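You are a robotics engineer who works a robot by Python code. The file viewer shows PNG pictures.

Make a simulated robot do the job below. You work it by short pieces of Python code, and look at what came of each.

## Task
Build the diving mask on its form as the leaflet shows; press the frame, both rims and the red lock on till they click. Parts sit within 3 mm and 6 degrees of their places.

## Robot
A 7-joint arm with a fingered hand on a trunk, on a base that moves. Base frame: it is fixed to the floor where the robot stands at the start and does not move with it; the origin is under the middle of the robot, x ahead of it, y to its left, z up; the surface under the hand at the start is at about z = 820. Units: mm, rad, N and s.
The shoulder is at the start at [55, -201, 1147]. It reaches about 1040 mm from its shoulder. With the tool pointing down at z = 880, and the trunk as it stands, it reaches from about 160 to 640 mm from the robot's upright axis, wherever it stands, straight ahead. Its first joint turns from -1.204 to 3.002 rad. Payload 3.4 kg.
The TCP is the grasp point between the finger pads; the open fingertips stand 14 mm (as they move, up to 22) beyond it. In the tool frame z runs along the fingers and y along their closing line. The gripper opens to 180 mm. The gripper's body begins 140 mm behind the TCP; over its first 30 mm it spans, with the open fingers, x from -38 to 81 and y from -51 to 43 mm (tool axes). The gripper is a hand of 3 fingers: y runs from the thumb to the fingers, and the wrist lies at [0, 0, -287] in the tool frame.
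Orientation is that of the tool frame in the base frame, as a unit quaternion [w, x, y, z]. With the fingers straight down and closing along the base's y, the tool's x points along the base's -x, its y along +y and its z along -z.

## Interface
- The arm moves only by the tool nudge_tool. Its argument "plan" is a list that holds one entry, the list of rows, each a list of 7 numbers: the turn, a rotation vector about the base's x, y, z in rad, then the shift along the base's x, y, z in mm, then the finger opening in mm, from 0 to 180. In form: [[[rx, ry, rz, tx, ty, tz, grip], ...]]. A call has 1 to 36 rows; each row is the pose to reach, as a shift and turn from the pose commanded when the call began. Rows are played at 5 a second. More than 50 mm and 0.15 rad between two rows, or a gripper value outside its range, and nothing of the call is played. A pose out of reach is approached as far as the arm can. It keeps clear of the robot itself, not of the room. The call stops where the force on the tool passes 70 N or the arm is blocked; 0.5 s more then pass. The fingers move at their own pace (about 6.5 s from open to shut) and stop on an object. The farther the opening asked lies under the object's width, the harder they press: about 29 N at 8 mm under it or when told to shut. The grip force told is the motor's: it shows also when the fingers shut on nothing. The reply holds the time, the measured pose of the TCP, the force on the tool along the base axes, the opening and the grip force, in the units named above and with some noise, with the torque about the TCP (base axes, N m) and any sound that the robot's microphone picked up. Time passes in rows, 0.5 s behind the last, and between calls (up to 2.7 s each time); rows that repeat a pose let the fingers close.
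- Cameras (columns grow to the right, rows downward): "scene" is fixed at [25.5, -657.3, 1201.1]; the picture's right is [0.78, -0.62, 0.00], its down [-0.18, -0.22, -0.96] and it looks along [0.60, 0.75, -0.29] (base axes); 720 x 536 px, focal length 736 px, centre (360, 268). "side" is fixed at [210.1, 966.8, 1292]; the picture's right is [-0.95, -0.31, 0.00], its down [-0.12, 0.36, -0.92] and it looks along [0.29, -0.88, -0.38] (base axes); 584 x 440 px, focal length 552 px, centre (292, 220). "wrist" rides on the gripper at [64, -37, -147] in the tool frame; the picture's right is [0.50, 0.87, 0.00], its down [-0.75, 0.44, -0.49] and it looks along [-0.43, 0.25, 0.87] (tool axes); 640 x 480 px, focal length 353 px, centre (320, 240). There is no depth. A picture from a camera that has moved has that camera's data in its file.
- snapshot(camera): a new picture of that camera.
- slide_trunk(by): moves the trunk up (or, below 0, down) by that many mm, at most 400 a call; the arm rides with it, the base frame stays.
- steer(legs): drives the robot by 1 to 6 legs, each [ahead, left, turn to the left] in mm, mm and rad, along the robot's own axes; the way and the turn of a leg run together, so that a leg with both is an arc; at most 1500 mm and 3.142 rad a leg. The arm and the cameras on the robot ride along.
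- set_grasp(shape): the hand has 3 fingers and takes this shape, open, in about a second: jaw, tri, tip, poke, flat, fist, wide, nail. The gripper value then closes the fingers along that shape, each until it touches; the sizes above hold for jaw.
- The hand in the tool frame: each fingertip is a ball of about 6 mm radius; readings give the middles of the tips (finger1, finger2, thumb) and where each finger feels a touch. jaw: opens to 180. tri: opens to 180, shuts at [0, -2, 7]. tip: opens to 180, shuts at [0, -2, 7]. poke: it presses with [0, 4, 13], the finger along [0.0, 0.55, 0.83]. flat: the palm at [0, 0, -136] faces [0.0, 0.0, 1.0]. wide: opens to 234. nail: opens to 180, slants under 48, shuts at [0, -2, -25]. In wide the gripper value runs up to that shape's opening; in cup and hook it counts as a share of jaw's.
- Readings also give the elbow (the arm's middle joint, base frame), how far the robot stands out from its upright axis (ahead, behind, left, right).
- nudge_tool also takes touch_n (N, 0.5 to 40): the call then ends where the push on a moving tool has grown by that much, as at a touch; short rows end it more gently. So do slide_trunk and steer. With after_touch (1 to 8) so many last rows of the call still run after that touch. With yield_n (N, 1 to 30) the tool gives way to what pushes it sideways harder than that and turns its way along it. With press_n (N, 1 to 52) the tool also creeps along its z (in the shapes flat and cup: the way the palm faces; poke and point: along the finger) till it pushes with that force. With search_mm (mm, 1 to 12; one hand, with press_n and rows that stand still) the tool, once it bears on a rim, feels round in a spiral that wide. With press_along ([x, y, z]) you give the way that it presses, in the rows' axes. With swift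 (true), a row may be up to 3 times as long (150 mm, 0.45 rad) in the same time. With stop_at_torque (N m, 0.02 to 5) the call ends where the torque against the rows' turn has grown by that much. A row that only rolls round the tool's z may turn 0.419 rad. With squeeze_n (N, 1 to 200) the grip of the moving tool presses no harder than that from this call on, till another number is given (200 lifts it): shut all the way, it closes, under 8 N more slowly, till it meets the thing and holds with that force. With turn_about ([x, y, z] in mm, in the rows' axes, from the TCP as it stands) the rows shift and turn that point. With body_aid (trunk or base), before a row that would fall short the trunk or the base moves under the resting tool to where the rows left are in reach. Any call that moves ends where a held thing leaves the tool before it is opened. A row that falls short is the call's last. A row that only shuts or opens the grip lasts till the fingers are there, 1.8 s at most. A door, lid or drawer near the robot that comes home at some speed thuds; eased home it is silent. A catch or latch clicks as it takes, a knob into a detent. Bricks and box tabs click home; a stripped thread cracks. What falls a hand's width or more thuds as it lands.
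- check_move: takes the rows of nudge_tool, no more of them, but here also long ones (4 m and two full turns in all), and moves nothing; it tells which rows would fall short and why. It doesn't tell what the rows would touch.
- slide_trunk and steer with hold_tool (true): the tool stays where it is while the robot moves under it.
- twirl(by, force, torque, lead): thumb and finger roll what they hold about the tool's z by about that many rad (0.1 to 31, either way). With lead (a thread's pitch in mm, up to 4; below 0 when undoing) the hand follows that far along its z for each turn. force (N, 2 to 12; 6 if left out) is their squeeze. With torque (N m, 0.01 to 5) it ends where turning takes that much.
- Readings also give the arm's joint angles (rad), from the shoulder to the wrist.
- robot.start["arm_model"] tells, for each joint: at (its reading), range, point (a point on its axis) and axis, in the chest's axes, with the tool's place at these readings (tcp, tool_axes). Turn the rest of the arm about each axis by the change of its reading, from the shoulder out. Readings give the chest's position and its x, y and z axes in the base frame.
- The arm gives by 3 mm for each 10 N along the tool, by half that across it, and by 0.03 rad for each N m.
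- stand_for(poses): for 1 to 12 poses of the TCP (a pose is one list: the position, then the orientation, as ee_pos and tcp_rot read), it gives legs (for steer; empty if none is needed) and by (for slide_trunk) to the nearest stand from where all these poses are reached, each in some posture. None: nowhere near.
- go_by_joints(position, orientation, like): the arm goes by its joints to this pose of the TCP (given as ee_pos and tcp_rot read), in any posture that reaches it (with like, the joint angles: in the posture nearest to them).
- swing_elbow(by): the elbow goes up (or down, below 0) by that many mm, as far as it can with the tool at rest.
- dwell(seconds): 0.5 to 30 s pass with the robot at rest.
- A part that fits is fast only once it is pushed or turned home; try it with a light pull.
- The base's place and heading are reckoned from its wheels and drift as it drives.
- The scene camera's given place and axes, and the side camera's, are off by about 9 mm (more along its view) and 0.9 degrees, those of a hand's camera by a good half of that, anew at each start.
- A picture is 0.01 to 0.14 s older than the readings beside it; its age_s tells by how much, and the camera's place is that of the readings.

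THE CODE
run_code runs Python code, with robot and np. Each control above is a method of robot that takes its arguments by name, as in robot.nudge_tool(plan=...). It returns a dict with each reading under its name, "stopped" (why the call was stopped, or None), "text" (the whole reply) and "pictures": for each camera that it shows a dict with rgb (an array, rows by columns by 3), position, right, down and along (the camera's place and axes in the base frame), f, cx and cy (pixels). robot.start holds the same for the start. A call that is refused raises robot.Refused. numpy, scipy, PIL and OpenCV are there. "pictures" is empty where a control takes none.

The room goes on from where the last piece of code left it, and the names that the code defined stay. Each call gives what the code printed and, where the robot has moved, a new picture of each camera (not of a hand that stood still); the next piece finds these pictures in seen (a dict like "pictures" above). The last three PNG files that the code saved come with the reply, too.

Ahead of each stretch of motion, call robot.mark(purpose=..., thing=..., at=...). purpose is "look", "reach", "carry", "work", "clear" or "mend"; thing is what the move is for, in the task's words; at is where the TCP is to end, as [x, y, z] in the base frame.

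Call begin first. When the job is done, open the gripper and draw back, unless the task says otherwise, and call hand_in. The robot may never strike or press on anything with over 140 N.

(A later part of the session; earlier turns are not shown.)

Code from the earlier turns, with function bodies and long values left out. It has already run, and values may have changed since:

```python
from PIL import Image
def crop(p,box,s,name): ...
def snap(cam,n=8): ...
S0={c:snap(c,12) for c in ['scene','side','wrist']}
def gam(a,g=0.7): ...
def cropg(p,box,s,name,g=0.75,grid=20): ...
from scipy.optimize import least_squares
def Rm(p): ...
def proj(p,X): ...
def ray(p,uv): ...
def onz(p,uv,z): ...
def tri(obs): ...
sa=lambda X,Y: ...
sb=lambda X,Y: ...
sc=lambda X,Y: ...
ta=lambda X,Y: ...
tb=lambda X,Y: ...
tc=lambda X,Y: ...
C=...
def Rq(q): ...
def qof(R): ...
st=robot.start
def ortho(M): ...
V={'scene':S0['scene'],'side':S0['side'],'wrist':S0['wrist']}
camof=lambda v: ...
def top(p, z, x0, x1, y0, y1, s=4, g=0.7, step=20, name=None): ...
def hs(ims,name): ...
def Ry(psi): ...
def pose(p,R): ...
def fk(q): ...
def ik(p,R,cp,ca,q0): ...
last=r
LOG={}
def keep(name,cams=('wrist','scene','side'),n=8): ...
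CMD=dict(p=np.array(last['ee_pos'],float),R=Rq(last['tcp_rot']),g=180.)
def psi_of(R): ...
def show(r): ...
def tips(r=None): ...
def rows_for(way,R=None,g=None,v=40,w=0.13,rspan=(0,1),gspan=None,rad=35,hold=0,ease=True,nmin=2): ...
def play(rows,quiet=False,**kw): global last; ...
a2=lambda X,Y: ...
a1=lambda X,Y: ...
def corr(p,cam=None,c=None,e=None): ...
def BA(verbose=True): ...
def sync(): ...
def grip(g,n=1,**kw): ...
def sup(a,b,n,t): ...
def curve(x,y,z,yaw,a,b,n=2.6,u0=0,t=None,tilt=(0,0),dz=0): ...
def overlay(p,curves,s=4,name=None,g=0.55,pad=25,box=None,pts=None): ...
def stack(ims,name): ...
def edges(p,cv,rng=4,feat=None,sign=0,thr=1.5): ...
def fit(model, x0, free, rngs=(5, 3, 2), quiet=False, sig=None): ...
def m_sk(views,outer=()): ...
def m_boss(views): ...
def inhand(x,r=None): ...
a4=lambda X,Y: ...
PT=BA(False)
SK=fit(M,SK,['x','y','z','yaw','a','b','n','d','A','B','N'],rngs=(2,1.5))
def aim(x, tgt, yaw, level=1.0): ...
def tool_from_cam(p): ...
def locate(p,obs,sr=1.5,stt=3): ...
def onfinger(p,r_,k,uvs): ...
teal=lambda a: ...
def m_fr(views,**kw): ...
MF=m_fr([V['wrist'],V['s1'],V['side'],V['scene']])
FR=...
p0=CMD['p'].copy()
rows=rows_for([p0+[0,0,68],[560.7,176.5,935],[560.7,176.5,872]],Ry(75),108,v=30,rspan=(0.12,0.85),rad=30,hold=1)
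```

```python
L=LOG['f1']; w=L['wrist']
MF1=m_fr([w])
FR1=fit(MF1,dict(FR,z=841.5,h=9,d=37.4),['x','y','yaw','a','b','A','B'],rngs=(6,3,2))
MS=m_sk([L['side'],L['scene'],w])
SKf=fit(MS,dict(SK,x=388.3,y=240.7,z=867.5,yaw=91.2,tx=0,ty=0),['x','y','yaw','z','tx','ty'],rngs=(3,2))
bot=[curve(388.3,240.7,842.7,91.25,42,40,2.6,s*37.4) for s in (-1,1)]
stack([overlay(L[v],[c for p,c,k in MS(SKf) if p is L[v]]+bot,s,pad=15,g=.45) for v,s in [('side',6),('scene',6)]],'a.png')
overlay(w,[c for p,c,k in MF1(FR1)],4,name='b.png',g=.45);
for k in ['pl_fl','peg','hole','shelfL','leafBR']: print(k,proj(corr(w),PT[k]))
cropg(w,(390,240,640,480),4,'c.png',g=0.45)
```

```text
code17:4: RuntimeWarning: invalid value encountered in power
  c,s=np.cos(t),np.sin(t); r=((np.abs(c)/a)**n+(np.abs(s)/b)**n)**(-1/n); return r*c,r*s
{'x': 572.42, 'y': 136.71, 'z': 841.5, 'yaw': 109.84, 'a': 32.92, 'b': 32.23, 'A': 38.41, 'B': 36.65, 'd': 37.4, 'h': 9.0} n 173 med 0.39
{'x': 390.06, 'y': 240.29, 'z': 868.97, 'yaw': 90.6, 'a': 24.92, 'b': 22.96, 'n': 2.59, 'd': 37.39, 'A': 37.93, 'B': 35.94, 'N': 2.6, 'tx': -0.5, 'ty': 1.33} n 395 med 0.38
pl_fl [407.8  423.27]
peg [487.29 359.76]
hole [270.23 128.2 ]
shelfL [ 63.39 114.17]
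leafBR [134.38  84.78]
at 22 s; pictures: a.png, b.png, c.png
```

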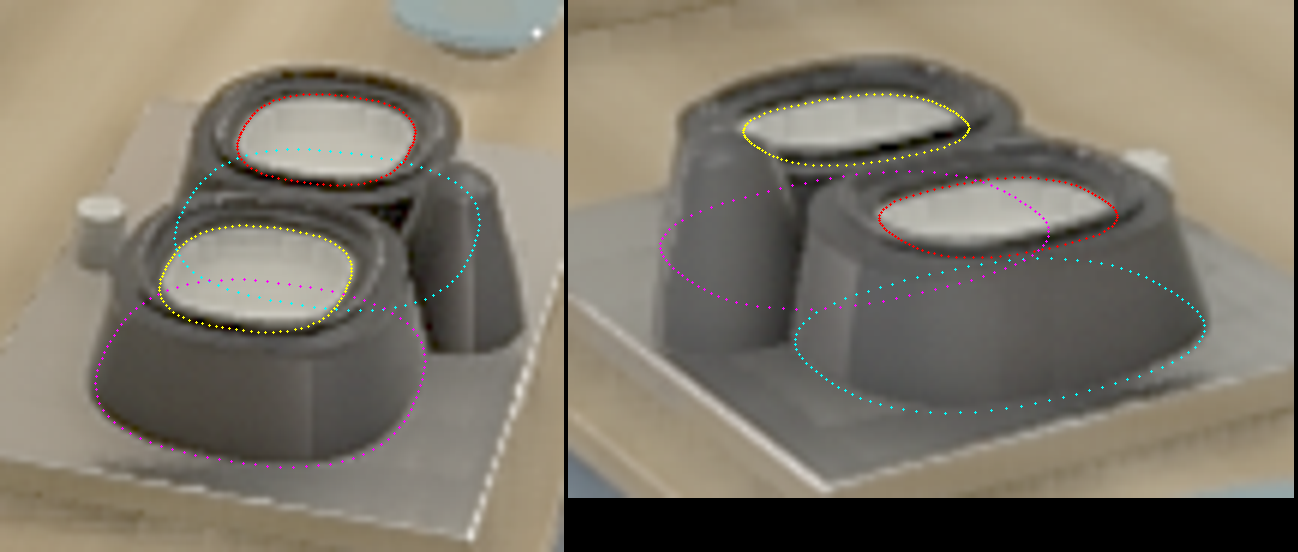

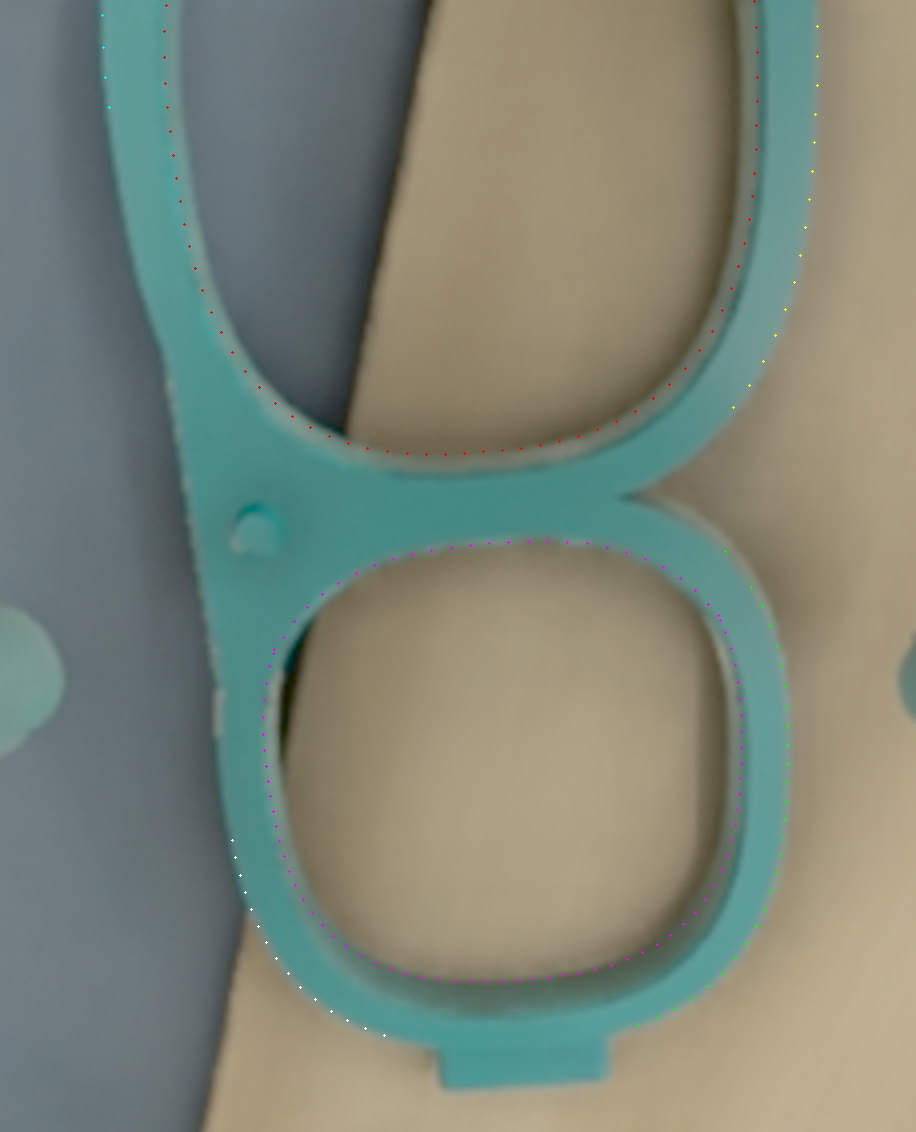

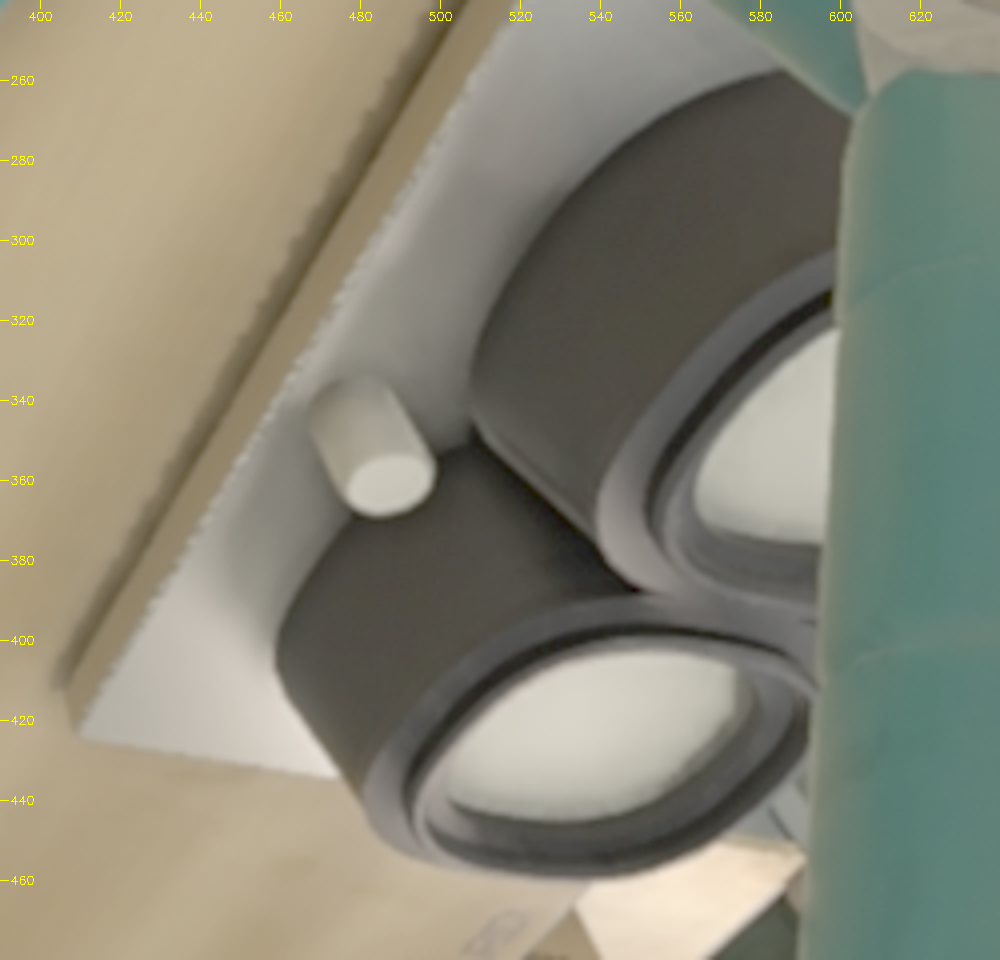

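```python
play(rows_for([[559.4,176.5,849.5]],Ry(74.8),106,v=9),quiet=True); print(last['ee_pos'],last['wrist_force'],last.get('touch'))
r=grip(106,5,press_n=2); sync()
```

```text
[559.5, 177.2, 850.0] [-0.4, -0.7, -0.1] None
clock: 24.9
ee_pos: [559.5, 177.8, 846.3]
tcp_rot: [0.004, -0.611, 0.792, -0.001]
wrist_force: [-0.2, 0.4, 1.9]
mean force: [0.11, 0.01, 0.85]
wrist_torque: [-0.11, 0.13, -0.02]
finger_gap: 105.9
gripper_force: 0.1
fingertips: [[51.4, 29.6, 7.7], [-51.5, 29.1, 7.3], [0.7, -59.6, 7.1]]
touch: [[52.7, 31.3, 13.9], -, -]
joint angles: [1.669, 0.579, -1.573, 1.782, 1.543, -1.559, -1.682]
elbow: [333.0, -115.8, 1140.8]
joints allow a turn about the tool's z of: [4.712, -1.222]
chest position: [-21.1, 264.5, 1148.0]
psi 75.30 z axis [    8.     3. -1000.] cmd [559.4 176.5 849.5] stopped: None
at 25 s; pictures: scene, wrist, side
```

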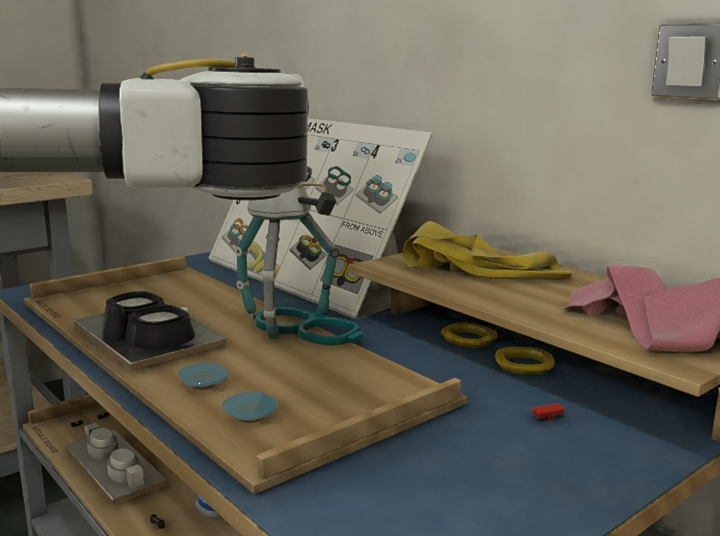

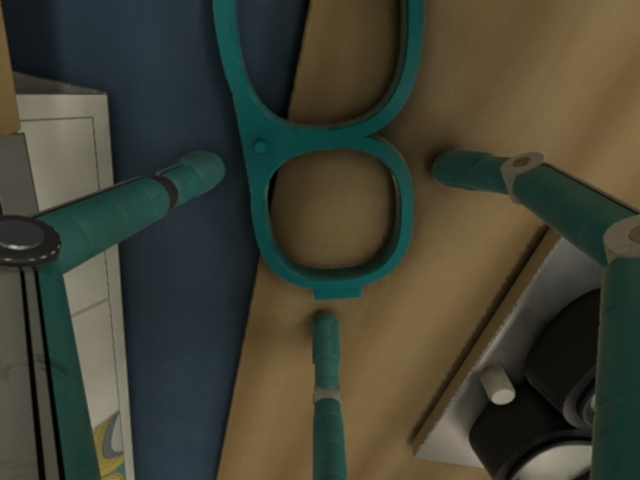

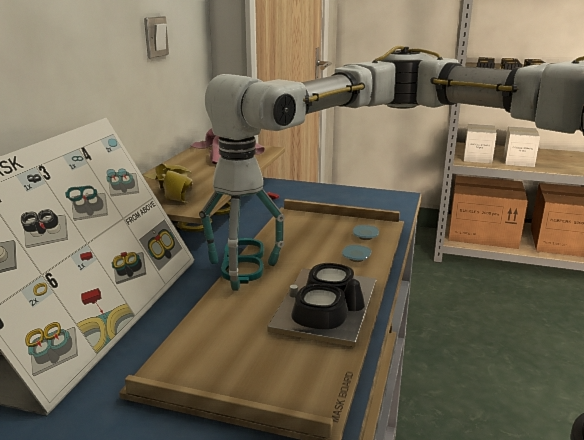

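```python
play([[0,0,0,0,0,0.4,70]]*3,squeeze_n=8); keep('f2');
```

```text
clock: 26.5
ee_pos: [559.4, 177.9, 846.5]
tcp_rot: [0.004, -0.611, 0.792, -0.001]
wrist_force: [0.1, -0.6, 3.2]
mean force: [-0.43, 0.03, 3.13]
wrist_torque: [-0.03, 0.06, -0.01]
finger_gap: 77.4
gripper_force: 7.8
fingertips: [[42.0, 25.3, 7.5], [-39.3, 23.9, 6.8], [0.7, -42.3, 7.2]]
touch: [[40.1, 22.3, 8.8], [-35.8, 21.7, 7.7], [2.2, -38.6, 8.4]]
joint angles: [1.67, 0.579, -1.573, 1.78, 1.543, -1.559, -1.682]
elbow: [333.0, -115.8, 1140.8]
joints allow a turn about the tool's z of: [4.712, -1.222]
chest position: [-21.3, 264.5, 1148.0]
psi 75.30 z axis [    8.     3. -1000.] cmd [559.5 177.8 846.7] stopped: None
at 27 s; pictures: scene, wrist, side
```

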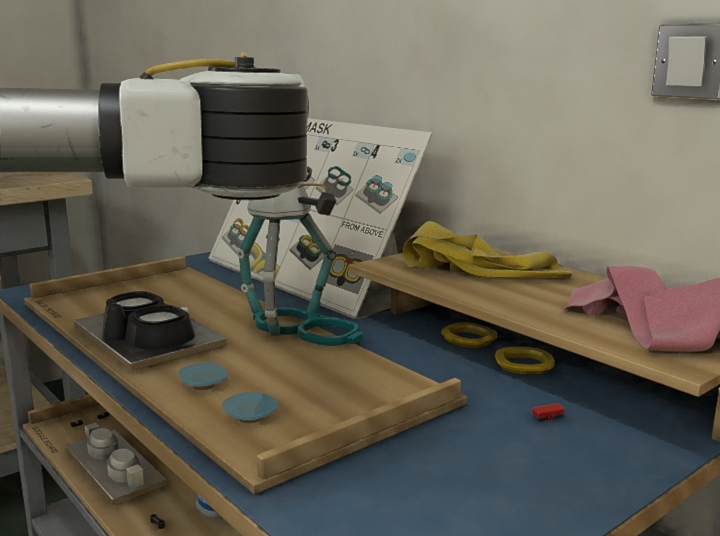

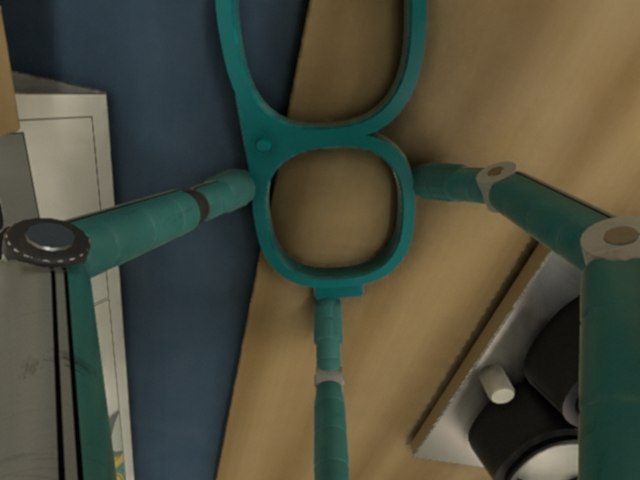

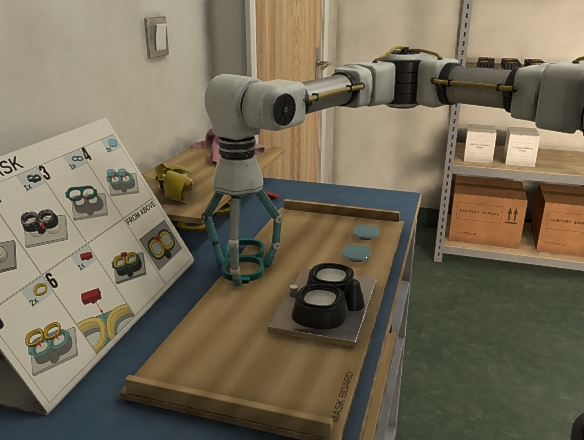

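```python
def m_fr2(w,others=()):
    base=m_fr(list(others)); bw=m_fr([w])
    def f(x):
        tl=(x.get('tx',0),x.get('ty',0))
        L=[e for i,e in enumerate(bw(x)) if i%3]+[e for i,e in enumerate(base(x)) if i%3]
        L+=[(w,curve(x['x'],x['y'],x['z'],x['yaw'],x['a'],x['b'],2.6,s*x['d'],tilt=tl),dict(feat=teal,sign=1,thr=2)) for s in (-1,1)]
        for p in others:
            cam=corr(p)['position']
            for s in (-1,1):
                t=np.r_[-80:-20:4.,20:80:4.]+(0 if s>0 else 180)
                for tt in (t[:15],t[15:]):
                    ct=curve(x['x'],x['y'],x['z'],x['yaw'],x['A'],x['B'],2.6,s*x['d'],t=tt,tilt=tl); cb=curve(x['x'],x['y'],x['z'],x['yaw'],x['A'],x['B'],2.6,s*x['d'],t=tt,tilt=tl,dz=-x['h'])
                    T=np.gradient(ct,axis=0); N=np.c_[T[:,1],-T[:,0]]; face=((cam[:2]-ct[:,:2])*N).sum(1)>0
                    L.append((p,np.where(face[:,None],cb,ct),dict(feat=teal,sign=-1,thr=3)))
        return L
    return f
Mx=m_fr2(LOG['f1']['wrist'],[V['side'],V['scene']])
FR1=fit(m_fr2(LOG['f1']['wrist']),dict(FR1,a=33.5,b=31.7),['x','y','yaw','a','b','A','B','d'],rngs=(3,2))
Mx=m_fr2(LOG['f2']['wrist'])
FR2=fit(Mx,dict(FR1,x=571),['x','y','yaw'],rngs=(6,3,2))
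overlay(LOG['f2']['wrist'],[c for p,c,k in Mx(FR2)],3,name='b.png',g=.45)
off,dyaw=inhand(FR2); print(off,dyaw)
Rt=Ry(91.0-dyaw); pt=np.array([389.2,240.5,892])-Rt.apply(off); print(pt)
robot.mark(purpose='carry',thing='teal frame',at=[float(pt[0]),float(pt[1]),882.])
rows=rows_for([CMD['p']+[0,0,70],[pt[0],pt[1],915],pt],Rt,70,v=28,rspan=(0.17,0.85),rad=35,hold=1)
play(rows); keep('f3');
```

```text
{'x': 572.42, 'y': 136.89, 'z': 841.5, 'yaw': 109.78, 'a': 32.98, 'b': 30.73, 'A': 38.51, 'B': 36.69, 'd': 37.09, 'h': 9.0} n 203 med 0.2
{'x': 570.4, 'y': 135.9, 'z': 841.5, 'yaw': 109.84, 'a': 32.98, 'b': 30.73, 'A': 38.51, 'B': 36.69, 'd': 37.09, 'h': 9.0} n 180 med 0.57
[ 37.86 -21.27   4.94] 34.538776820811535
[392.39 283.81 896.94]
clock: 29.4
ee_pos: [391.8, 281.2, 895.4]
tcp_rot: [-0.002, -0.474, 0.881, 0.0]
wrist_force: [0.3, -0.5, -0.5]
wrist_torque: [0.0, -0.01, 0.01]
finger_gap: 77.4
gripper_force: 8.2
fingertips: [[42.0, 25.3, 7.5], [-39.3, 23.9, 6.8], [0.7, -42.3, 7.2]]
touch: [[39.0, 21.2, 8.1], [-35.0, 21.2, 7.4], [1.2, -38.3, 8.1]]
joint angles: [1.754, 0.478, -1.52, 2.208, 1.667, -1.604, -0.822]
elbow: [349.5, -81.2, 1171.4]
joints allow a turn about the tool's z of: [3.84, -2.094]
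chest position: [-22.3, 266.5, 1148.2]
psi 56.56 z axis [   -4.    -2. -1000.] cmd [392.39 283.81 896.94] stopped: None
at 29 s; pictures: scene, wrist, side, b.png
```

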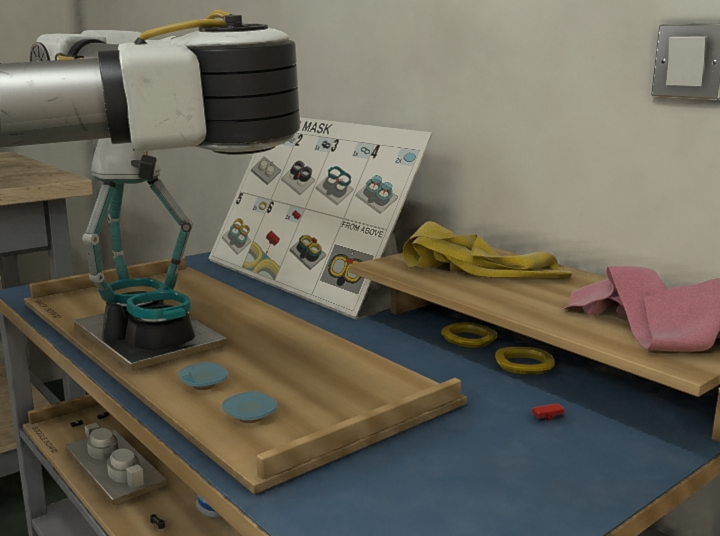

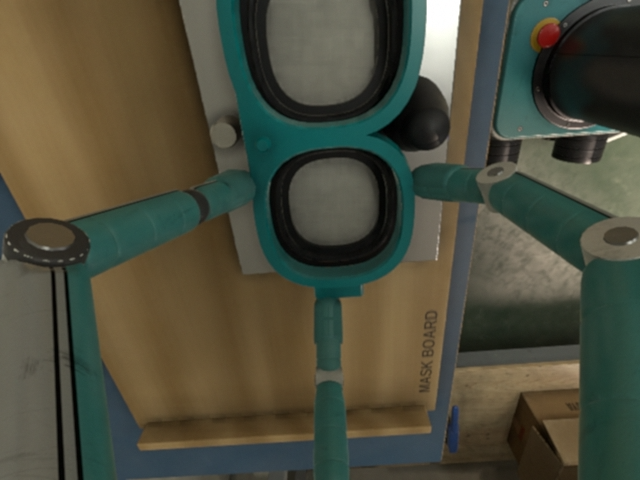

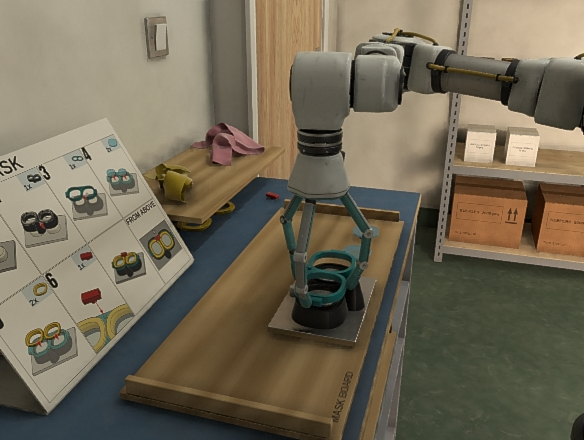

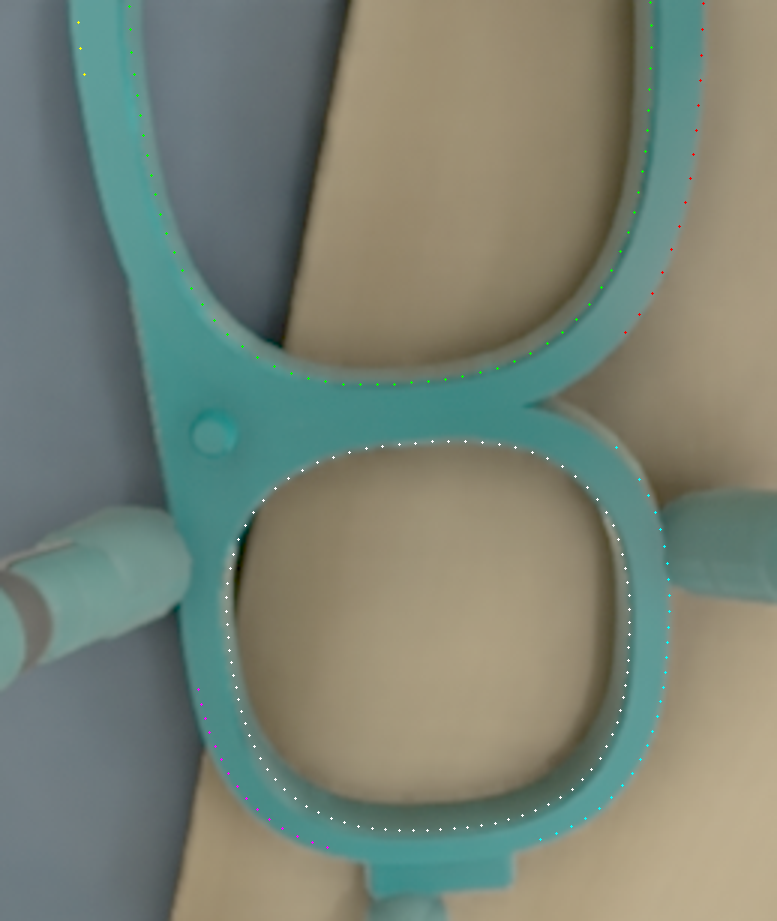

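```python
L=LOG['f3']; w=L['wrist']
cropg(w,(190,0,480,320),4,'a.png',g=0.45)
for k in ['pl_fl','pl_nl','peg']: print(k,proj(corr(w),PT[k]))
hs([np.array(Image.fromarray(gam(L['scene']['rgb'],.55)).crop((85,255,215,365)).resize((780,660),Image.BICUBIC)),np.array(Image.fromarray(gam(L['side']['rgb'],.55)).crop((275,235,385,345)).resize((660,660),Image.BICUBIC))],'b.png')
```

```text
pl_fl [243.95 273.6 ]
pl_nl [436.98 258.65]
peg [223.8 133.1]
at 29 s; pictures: a.png, b.png
```

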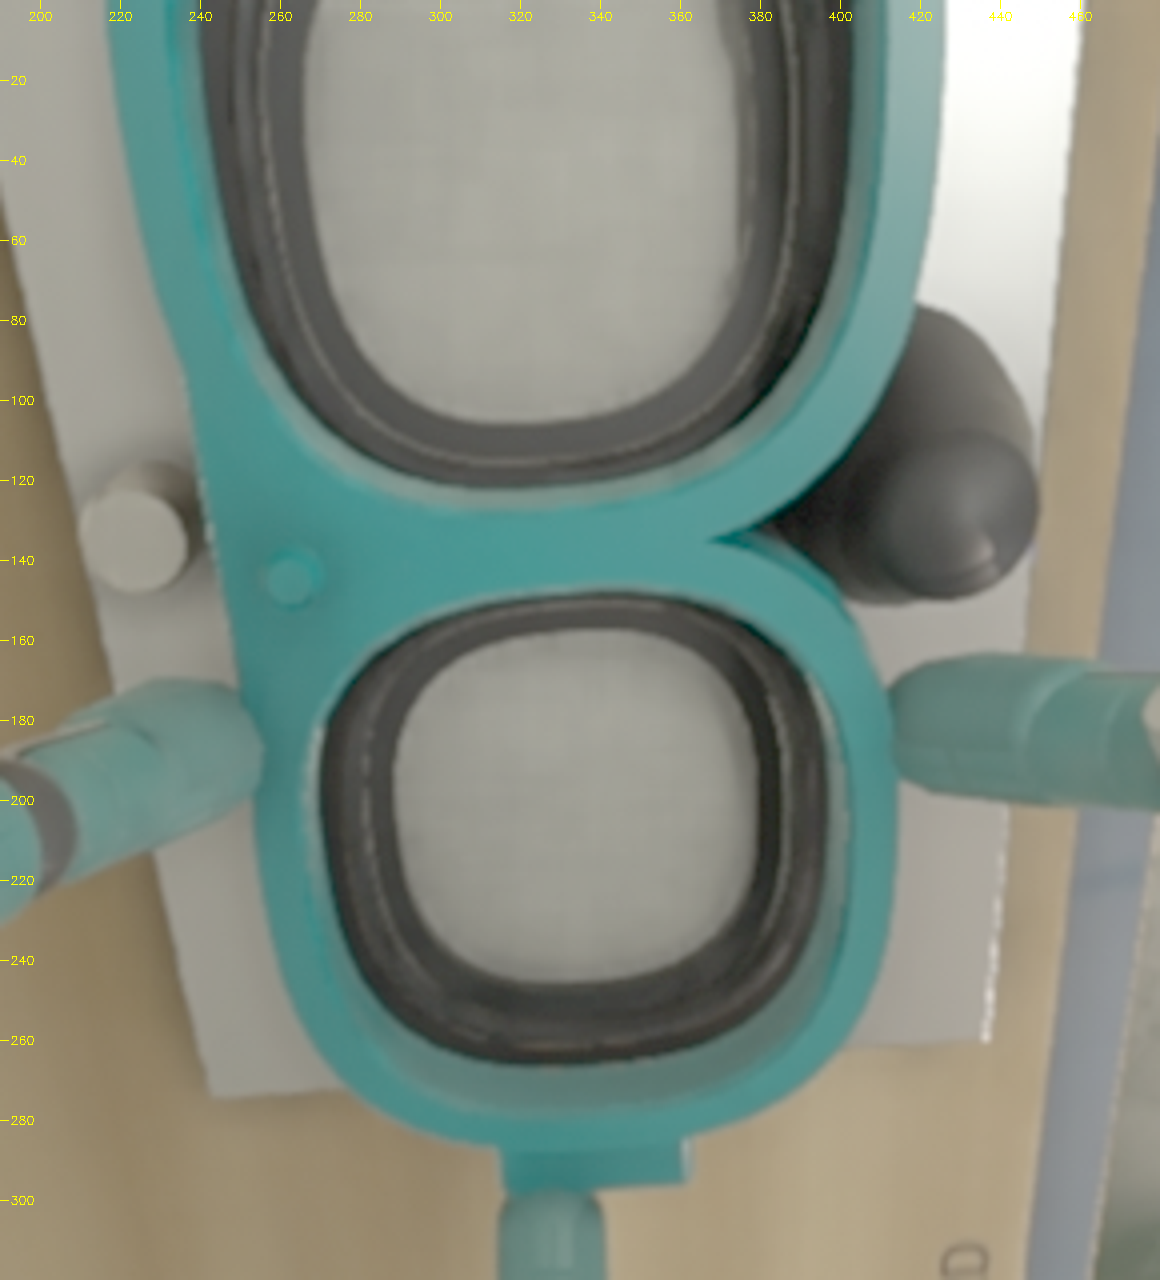

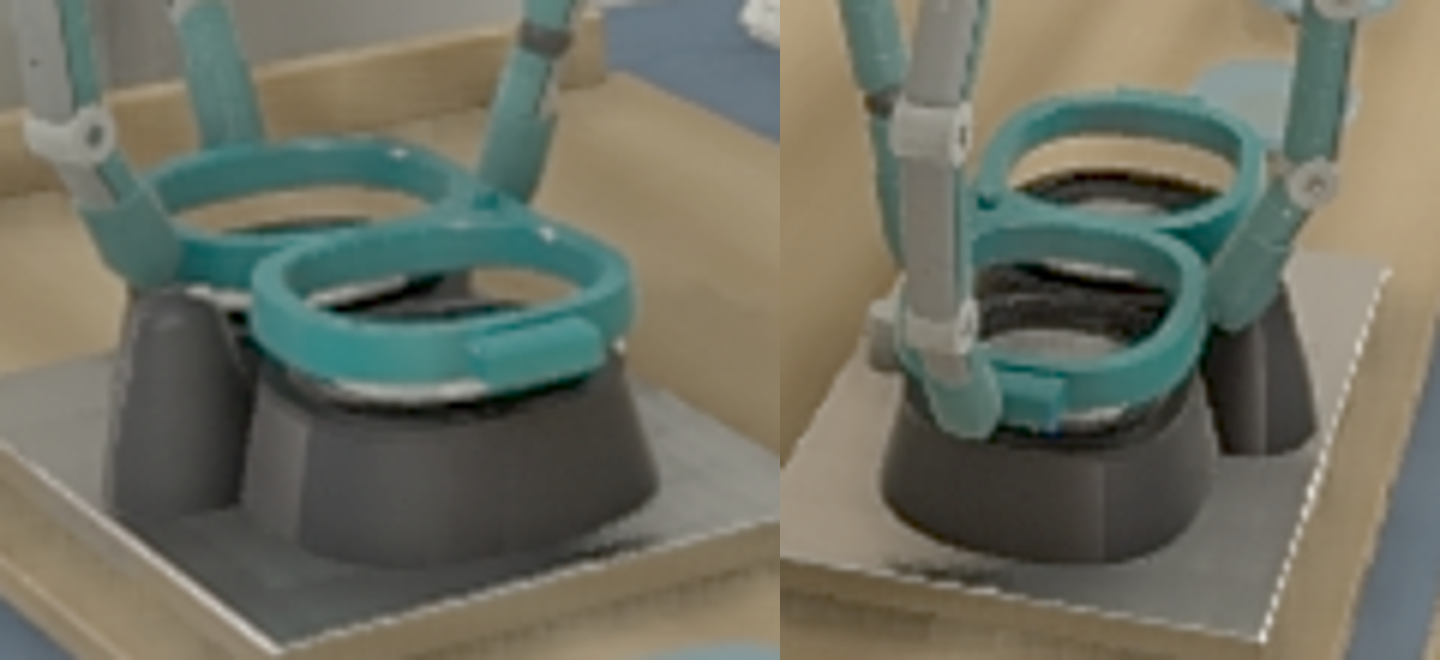

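```python
a_=lambda X,Y:(190+X/4,Y/4)
V['f3']=w; V['f1']=LOG['f1']['wrist']; V['s5']=LOG['s5']['wrist']
C['pl_fl'].update(f3=a_(211,1098),f1=(390+78/4,240+737/4),s5=a4(30,942)); C['pl_nl']['f3']=a_(988,1042); C['peg'].update(f3=a_(134,542),f1=(390+390/4,240+485/4),s5=a4(185,508)); C['pl_nr']['s5']=a4(1298,191)
import inspect
locate(w,dict(pl_fl=a_(211,1098),pl_nl=a_(988,1042),peg=a_(134,542)),stt=1.5)
MS=m_sk([w,LOG['f1']['side'],LOG['f1']['scene']])
SKg=fit(MS,dict(SKf,tx=0,ty=0),['x','y','yaw','z'],rngs=(4,3,2))
SKg1=fit(m_sk([w]),dict(SKg),['x','y','yaw','a','b','d'],rngs=(3,2))
Mx=m_fr2(w,[L['side'],L['scene']])
FR3=fit(Mx,dict(FR2,x=389,y=239,z=891,yaw=91,tx=0,ty=0),['x','y','yaw','z'],rngs=(6,3,2))
FR3=fit(Mx,FR3,['x','y','yaw','z','tx','ty','a','b','A','B','d','h'],rngs=(3,2))
stack([overlay(L[v],[c for p,c,k in Mx(FR3)+MS(SKg) if p is L[v]],s,pad=15,g=.45) for v,s in [('wrist',2.2),('side',5),('scene',4)]],'a.png')
```

```text
e [-0.31 -0.84 -0.56 -0.09 -0.15  0.45] res [ 0.75  0.63 -0.41 -0.2  -0.22 -0.39]
{'x': 389.7, 'y': 240.92, 'z': 868.87, 'yaw': 91.41, 'a': 24.92, 'b': 22.96, 'n': 2.59, 'd': 37.39, 'A': 37.93, 'B': 35.94, 'N': 2.6, 'tx': 0.0, 'ty': 0.0} n 403 med 0.38
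{'x': 389.41, 'y': 241.45, 'z': 868.87, 'yaw': 91.22, 'a': 24.69, 'b': 23.43, 'n': 2.59, 'd': 36.87, 'A': 37.93, 'B': 35.94, 'N': 2.6, 'tx': 0.0, 'ty': 0.0} n 151 med 0.2
{'x': 389.93, 'y': 238.23, 'z': 892.14, 'yaw': 90.9, 'a': 32.98, 'b': 30.73, 'A': 38.51, 'B': 36.69, 'd': 37.09, 'h': 9.0, 'tx': 0.0, 'ty': 0.0} n 411 med 0.63
{'x': 389.89, 'y': 237.91, 'z': 892.99, 'yaw': 90.85, 'a': 33.13, 'b': 30.46, 'A': 38.4, 'B': 36.1, 'd': 36.97, 'h': 9.14, 'tx': 0.1, 'ty': -0.08} n 403 med 0.26
at 29 s; pictures: a.png
```

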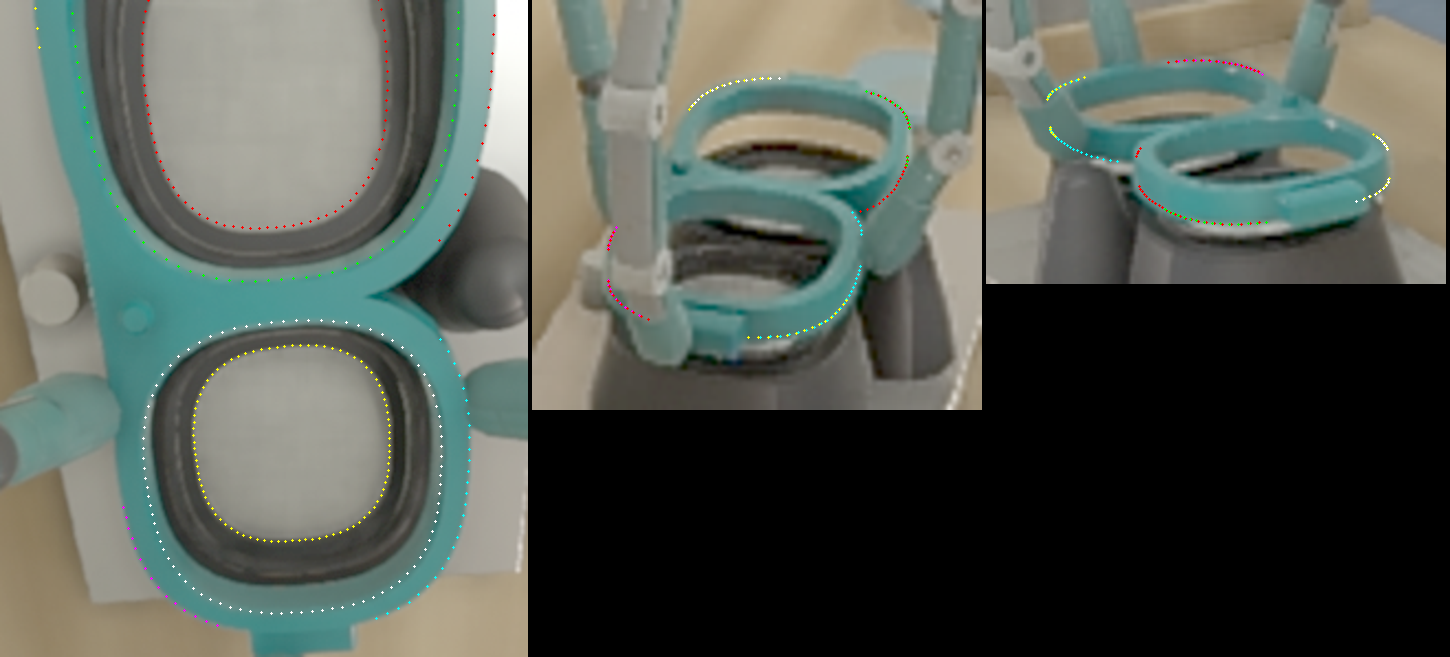

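```python
p1,R1=aim(FR3,[389.5,241.2,884],91.25,0)
play(rows_for([p1],R1,v=4),quiet=True); L=keep('f4'); w=L['wrist']; print(last['ee_pos'],last['wrist_force'])
def lockcam(w,model,x,rngs=(5,3,2),st=1.2,sr=1.2):
    # refine the wrist picture's pose on a known thing's edges
    w['e']=np.zeros(6)
    for rg in rngs:
        Ls=[e for e in model(x) if e[0] is w]; E=[edges(p,c,rg,**kw) for p,c,kw in Ls]
        def res(e):
            q=corr(w,e=e); return np.concatenate([(((proj(q,c)-ee)*N).sum(1))[ok]*.5 for (p,c,kw),(ee,N,ok) in zip(Ls,E)]+[e/[st,st,st,sr,sr,sr]])
        s=least_squares(res,w['e'],loss='soft_l1',f_scale=.5); w['e']=s.x
    print('e',s.x,'n',len(s.fun)-6,'med',np.median(np.abs(s.fun[:-6]))*2)
SKM=dict(SKg1,x=389.5,y=241.1,yaw=91.25,z=868.8)
lockcam(w,m_sk([w]),SKM)
Mx=m_fr2(w,[L['side'],L['scene']])
FR4=fit(Mx,dict(FR3,x=389.5,y=241,z=884),['x','y','yaw','z'],rngs=(6,3,2))
stack([overlay(L[v],[c for p,c,k in Mx(FR4)+m_sk([w])(SKM) if p is L[v]],s,pad=15,g=.45) for v,s in [('wrist',2.2),('side',5),('scene',4)]],'a.png')
```

```text
[392.0, 286.3, 887.6] [-0.1, 0.4, 0.0]
e [-0.1  -1.19  0.2  -0.23  0.02  0.45] n 144 med 0.2507481330926982
{'x': 389.81, 'y': 240.3, 'z': 884.12, 'yaw': 90.67, 'a': 33.13, 'b': 30.46, 'A': 38.4, 'B': 36.1, 'd': 36.97, 'h': 9.14, 'tx': 0.1, 'ty': -0.08} n 364 med 0.27
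at 31 s; pictures: scene, wrist, side, a.png
```

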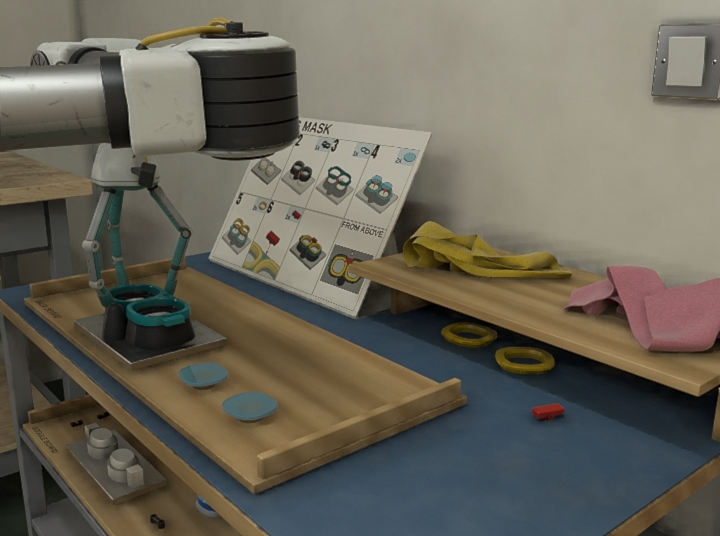

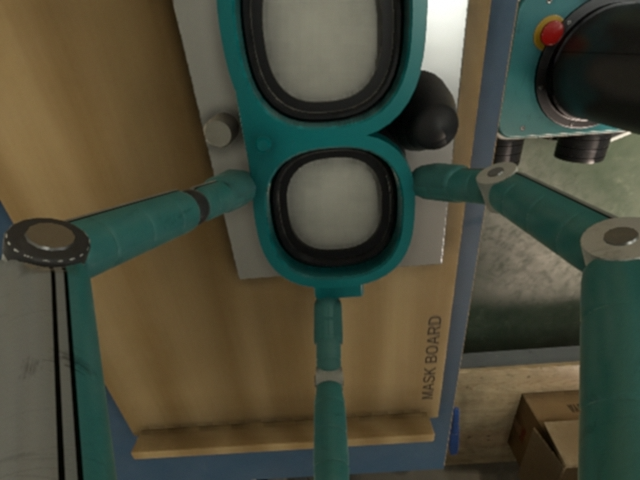

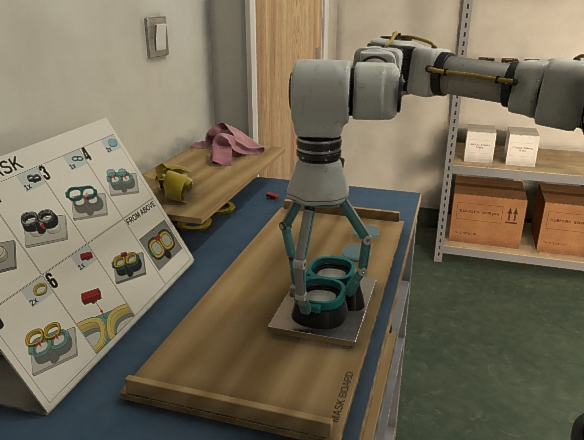

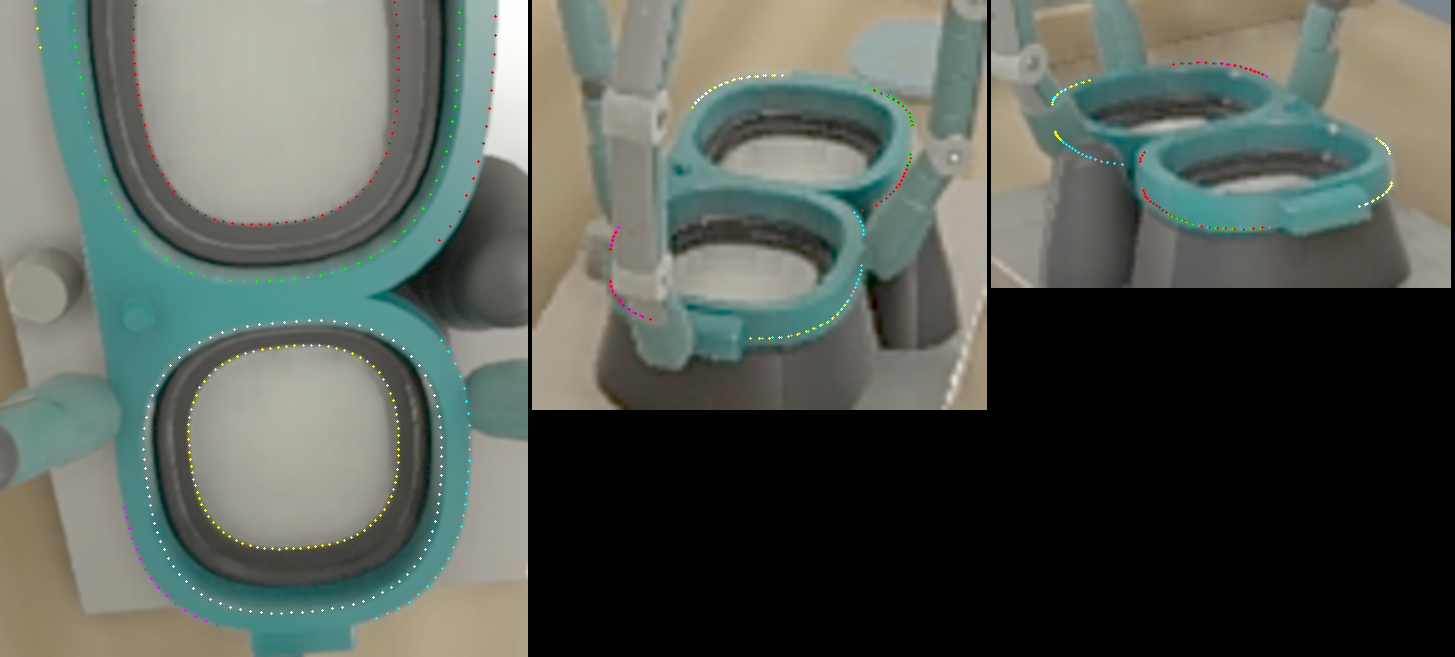

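```python
rows=[[0,0,0.008,-0.5,0.6,-2,70]]+[[0,0,0.008,-0.5,0.6,-3,70]]*6
play(rows,press_n=6); sync(); L=keep('f5'); w=L['wrist']
lockcam(w,m_sk([w]),SKM)
Mx=m_fr2(w,[L['side'],L['scene']])
FR5=fit(Mx,dict(FR4,z=884-(887.6-last['ee_pos'][2])),['x','y','yaw','z','tx','ty'],rngs=(6,3,2))
stack([overlay(L[v],[c for p,c,k in Mx(FR5)+m_sk([w])(SKM) if p is L[v]],s,pad=15,g=.45) for v,s in [('wrist',2.2),('side',5),('scene',4)]],'a.png')
```

```text
clock: 32.1
ee_pos: [392.0, 287.7, 885.5]
tcp_rot: [0.001, -0.477, 0.879, -0.003]
wrist_force: [-0.5, 0.3, 5.9]
mean force: [-1.37, -0.61, 5.42]
wrist_torque: [-0.04, 0.1, -0.04]
finger_gap: 77.3
gripper_force: 7.6
fingertips: [[41.8, 24.1, 7.7], [-38.0, 21.9, 7.8], [0.7, -42.3, 7.2]]
touch: [[40.1, 20.5, 7.6], [-34.9, 19.1, 7.0], [1.0, -40.5, 8.1]]
joint angles: [1.738, 0.466, -1.538, 2.208, 1.635, -1.597, -0.82]
elbow: [353.1, -73.6, 1163.4]
joints allow a turn about the tool's z of: [3.84, -2.094]
chest position: [-23.4, 265.1, 1148.8]
heard: snap
psi 56.97 z axis [    5.    -4. -1000.] cmd [391.2  287.71 884.96] stopped: None
e [ 0.38 -1.4  -0.4  -0.22 -0.05 -0.02] n 142 med 0.24516423437175783
{'x': 389.35, 'y': 240.42, 'z': 881.39, 'yaw': 90.78, 'a': 33.13, 'b': 30.46, 'A': 38.4, 'B': 36.1, 'd': 36.97, 'h': 9.14, 'tx': 1.36, 'ty': -0.09} n 389 med 0.45
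at 32 s; pictures: scene, wrist, side, a.png
```

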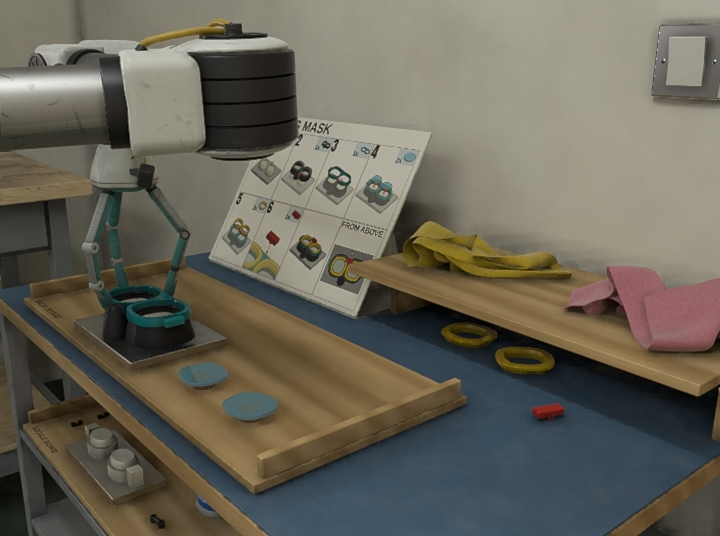

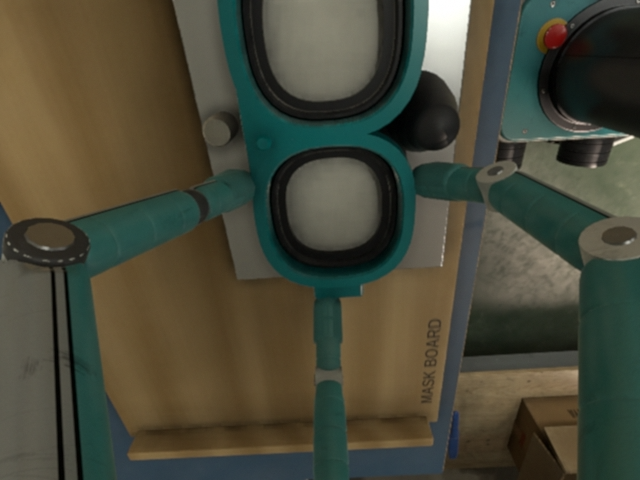

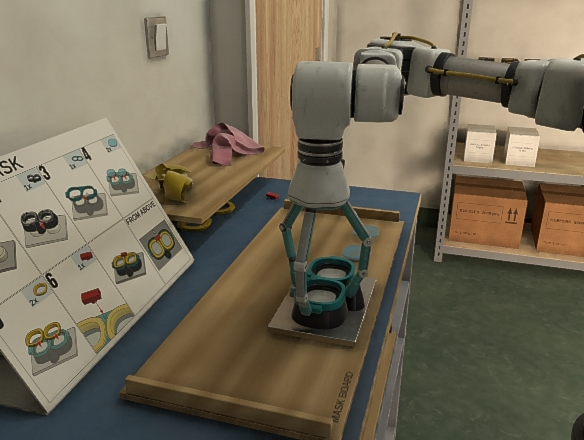

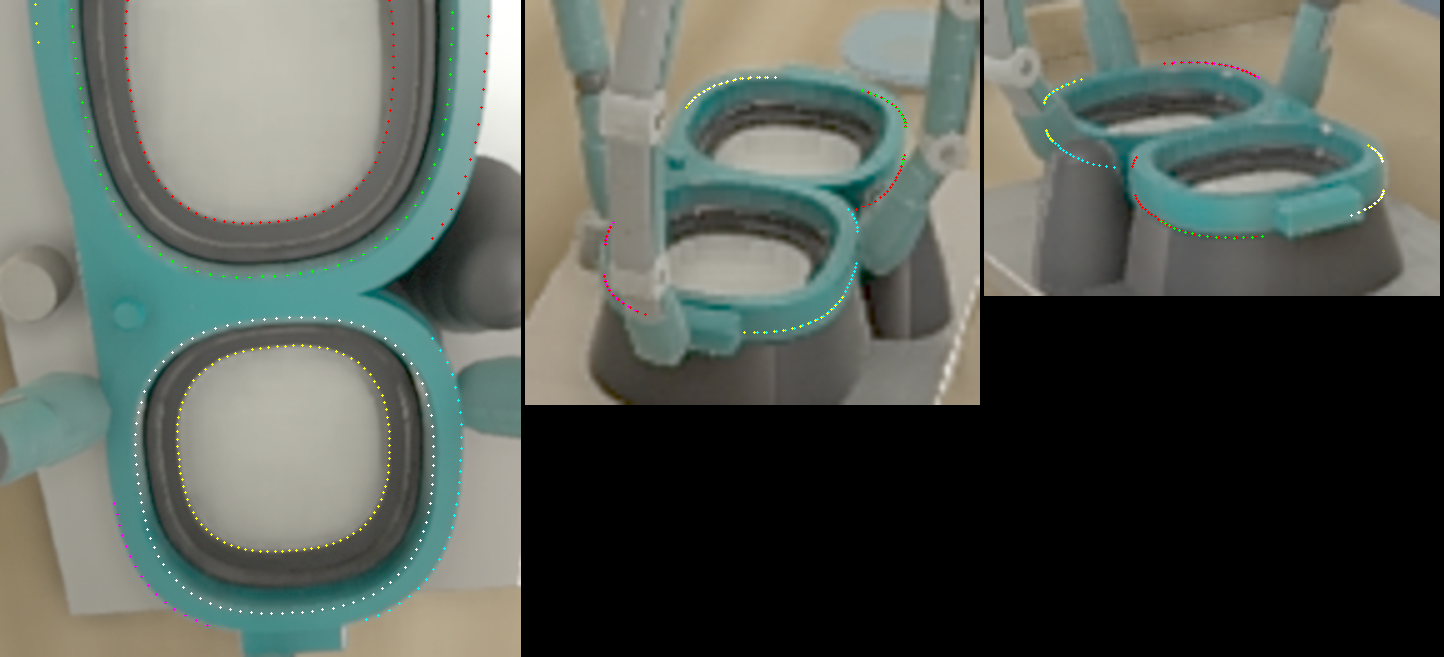

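```python
FR5=fit(Mx,dict(FR4,z=882.5,tx=-1,y=241),['x','y','yaw','z','tx','ty'],rngs=(3,2,2))
def zoom2(L,name,b1=(85,270,215,365),b2=(275,250,385,345),s=6,g=.45):
    stack([np.array(Image.fromarray(gam(L[c]['rgb'],g)).crop(b).resize(((b[2]-b[0])*s,(b[3]-b[1])*s),Image.BICUBIC)) for c,b in (('scene',b1),('side',b2))],name)
zoom2(L,'a.png'); zoom2(LOG['f1'],'b.png')
cs=[curve(389.5,241.1,z,91.25,a,b,2.6,s*37,t=np.arange(0,360,8.)) for (z,a,b) in [(871,37.3,35.3),(874,31,29)] for s in (-1,1)]
overlay(LOG['f1']['wrist'],cs,5,name='c.png',g=.4);
```

```text
{'x': 389.44, 'y': 240.26, 'z': 882.31, 'yaw': 90.98, 'a': 33.13, 'b': 30.46, 'A': 38.4, 'B': 36.1, 'd': 36.97, 'h': 9.14, 'tx': 0.53, 'ty': -0.49} n 383 med 0.45
at 32 s; pictures: a.png, b.png, c.png
```

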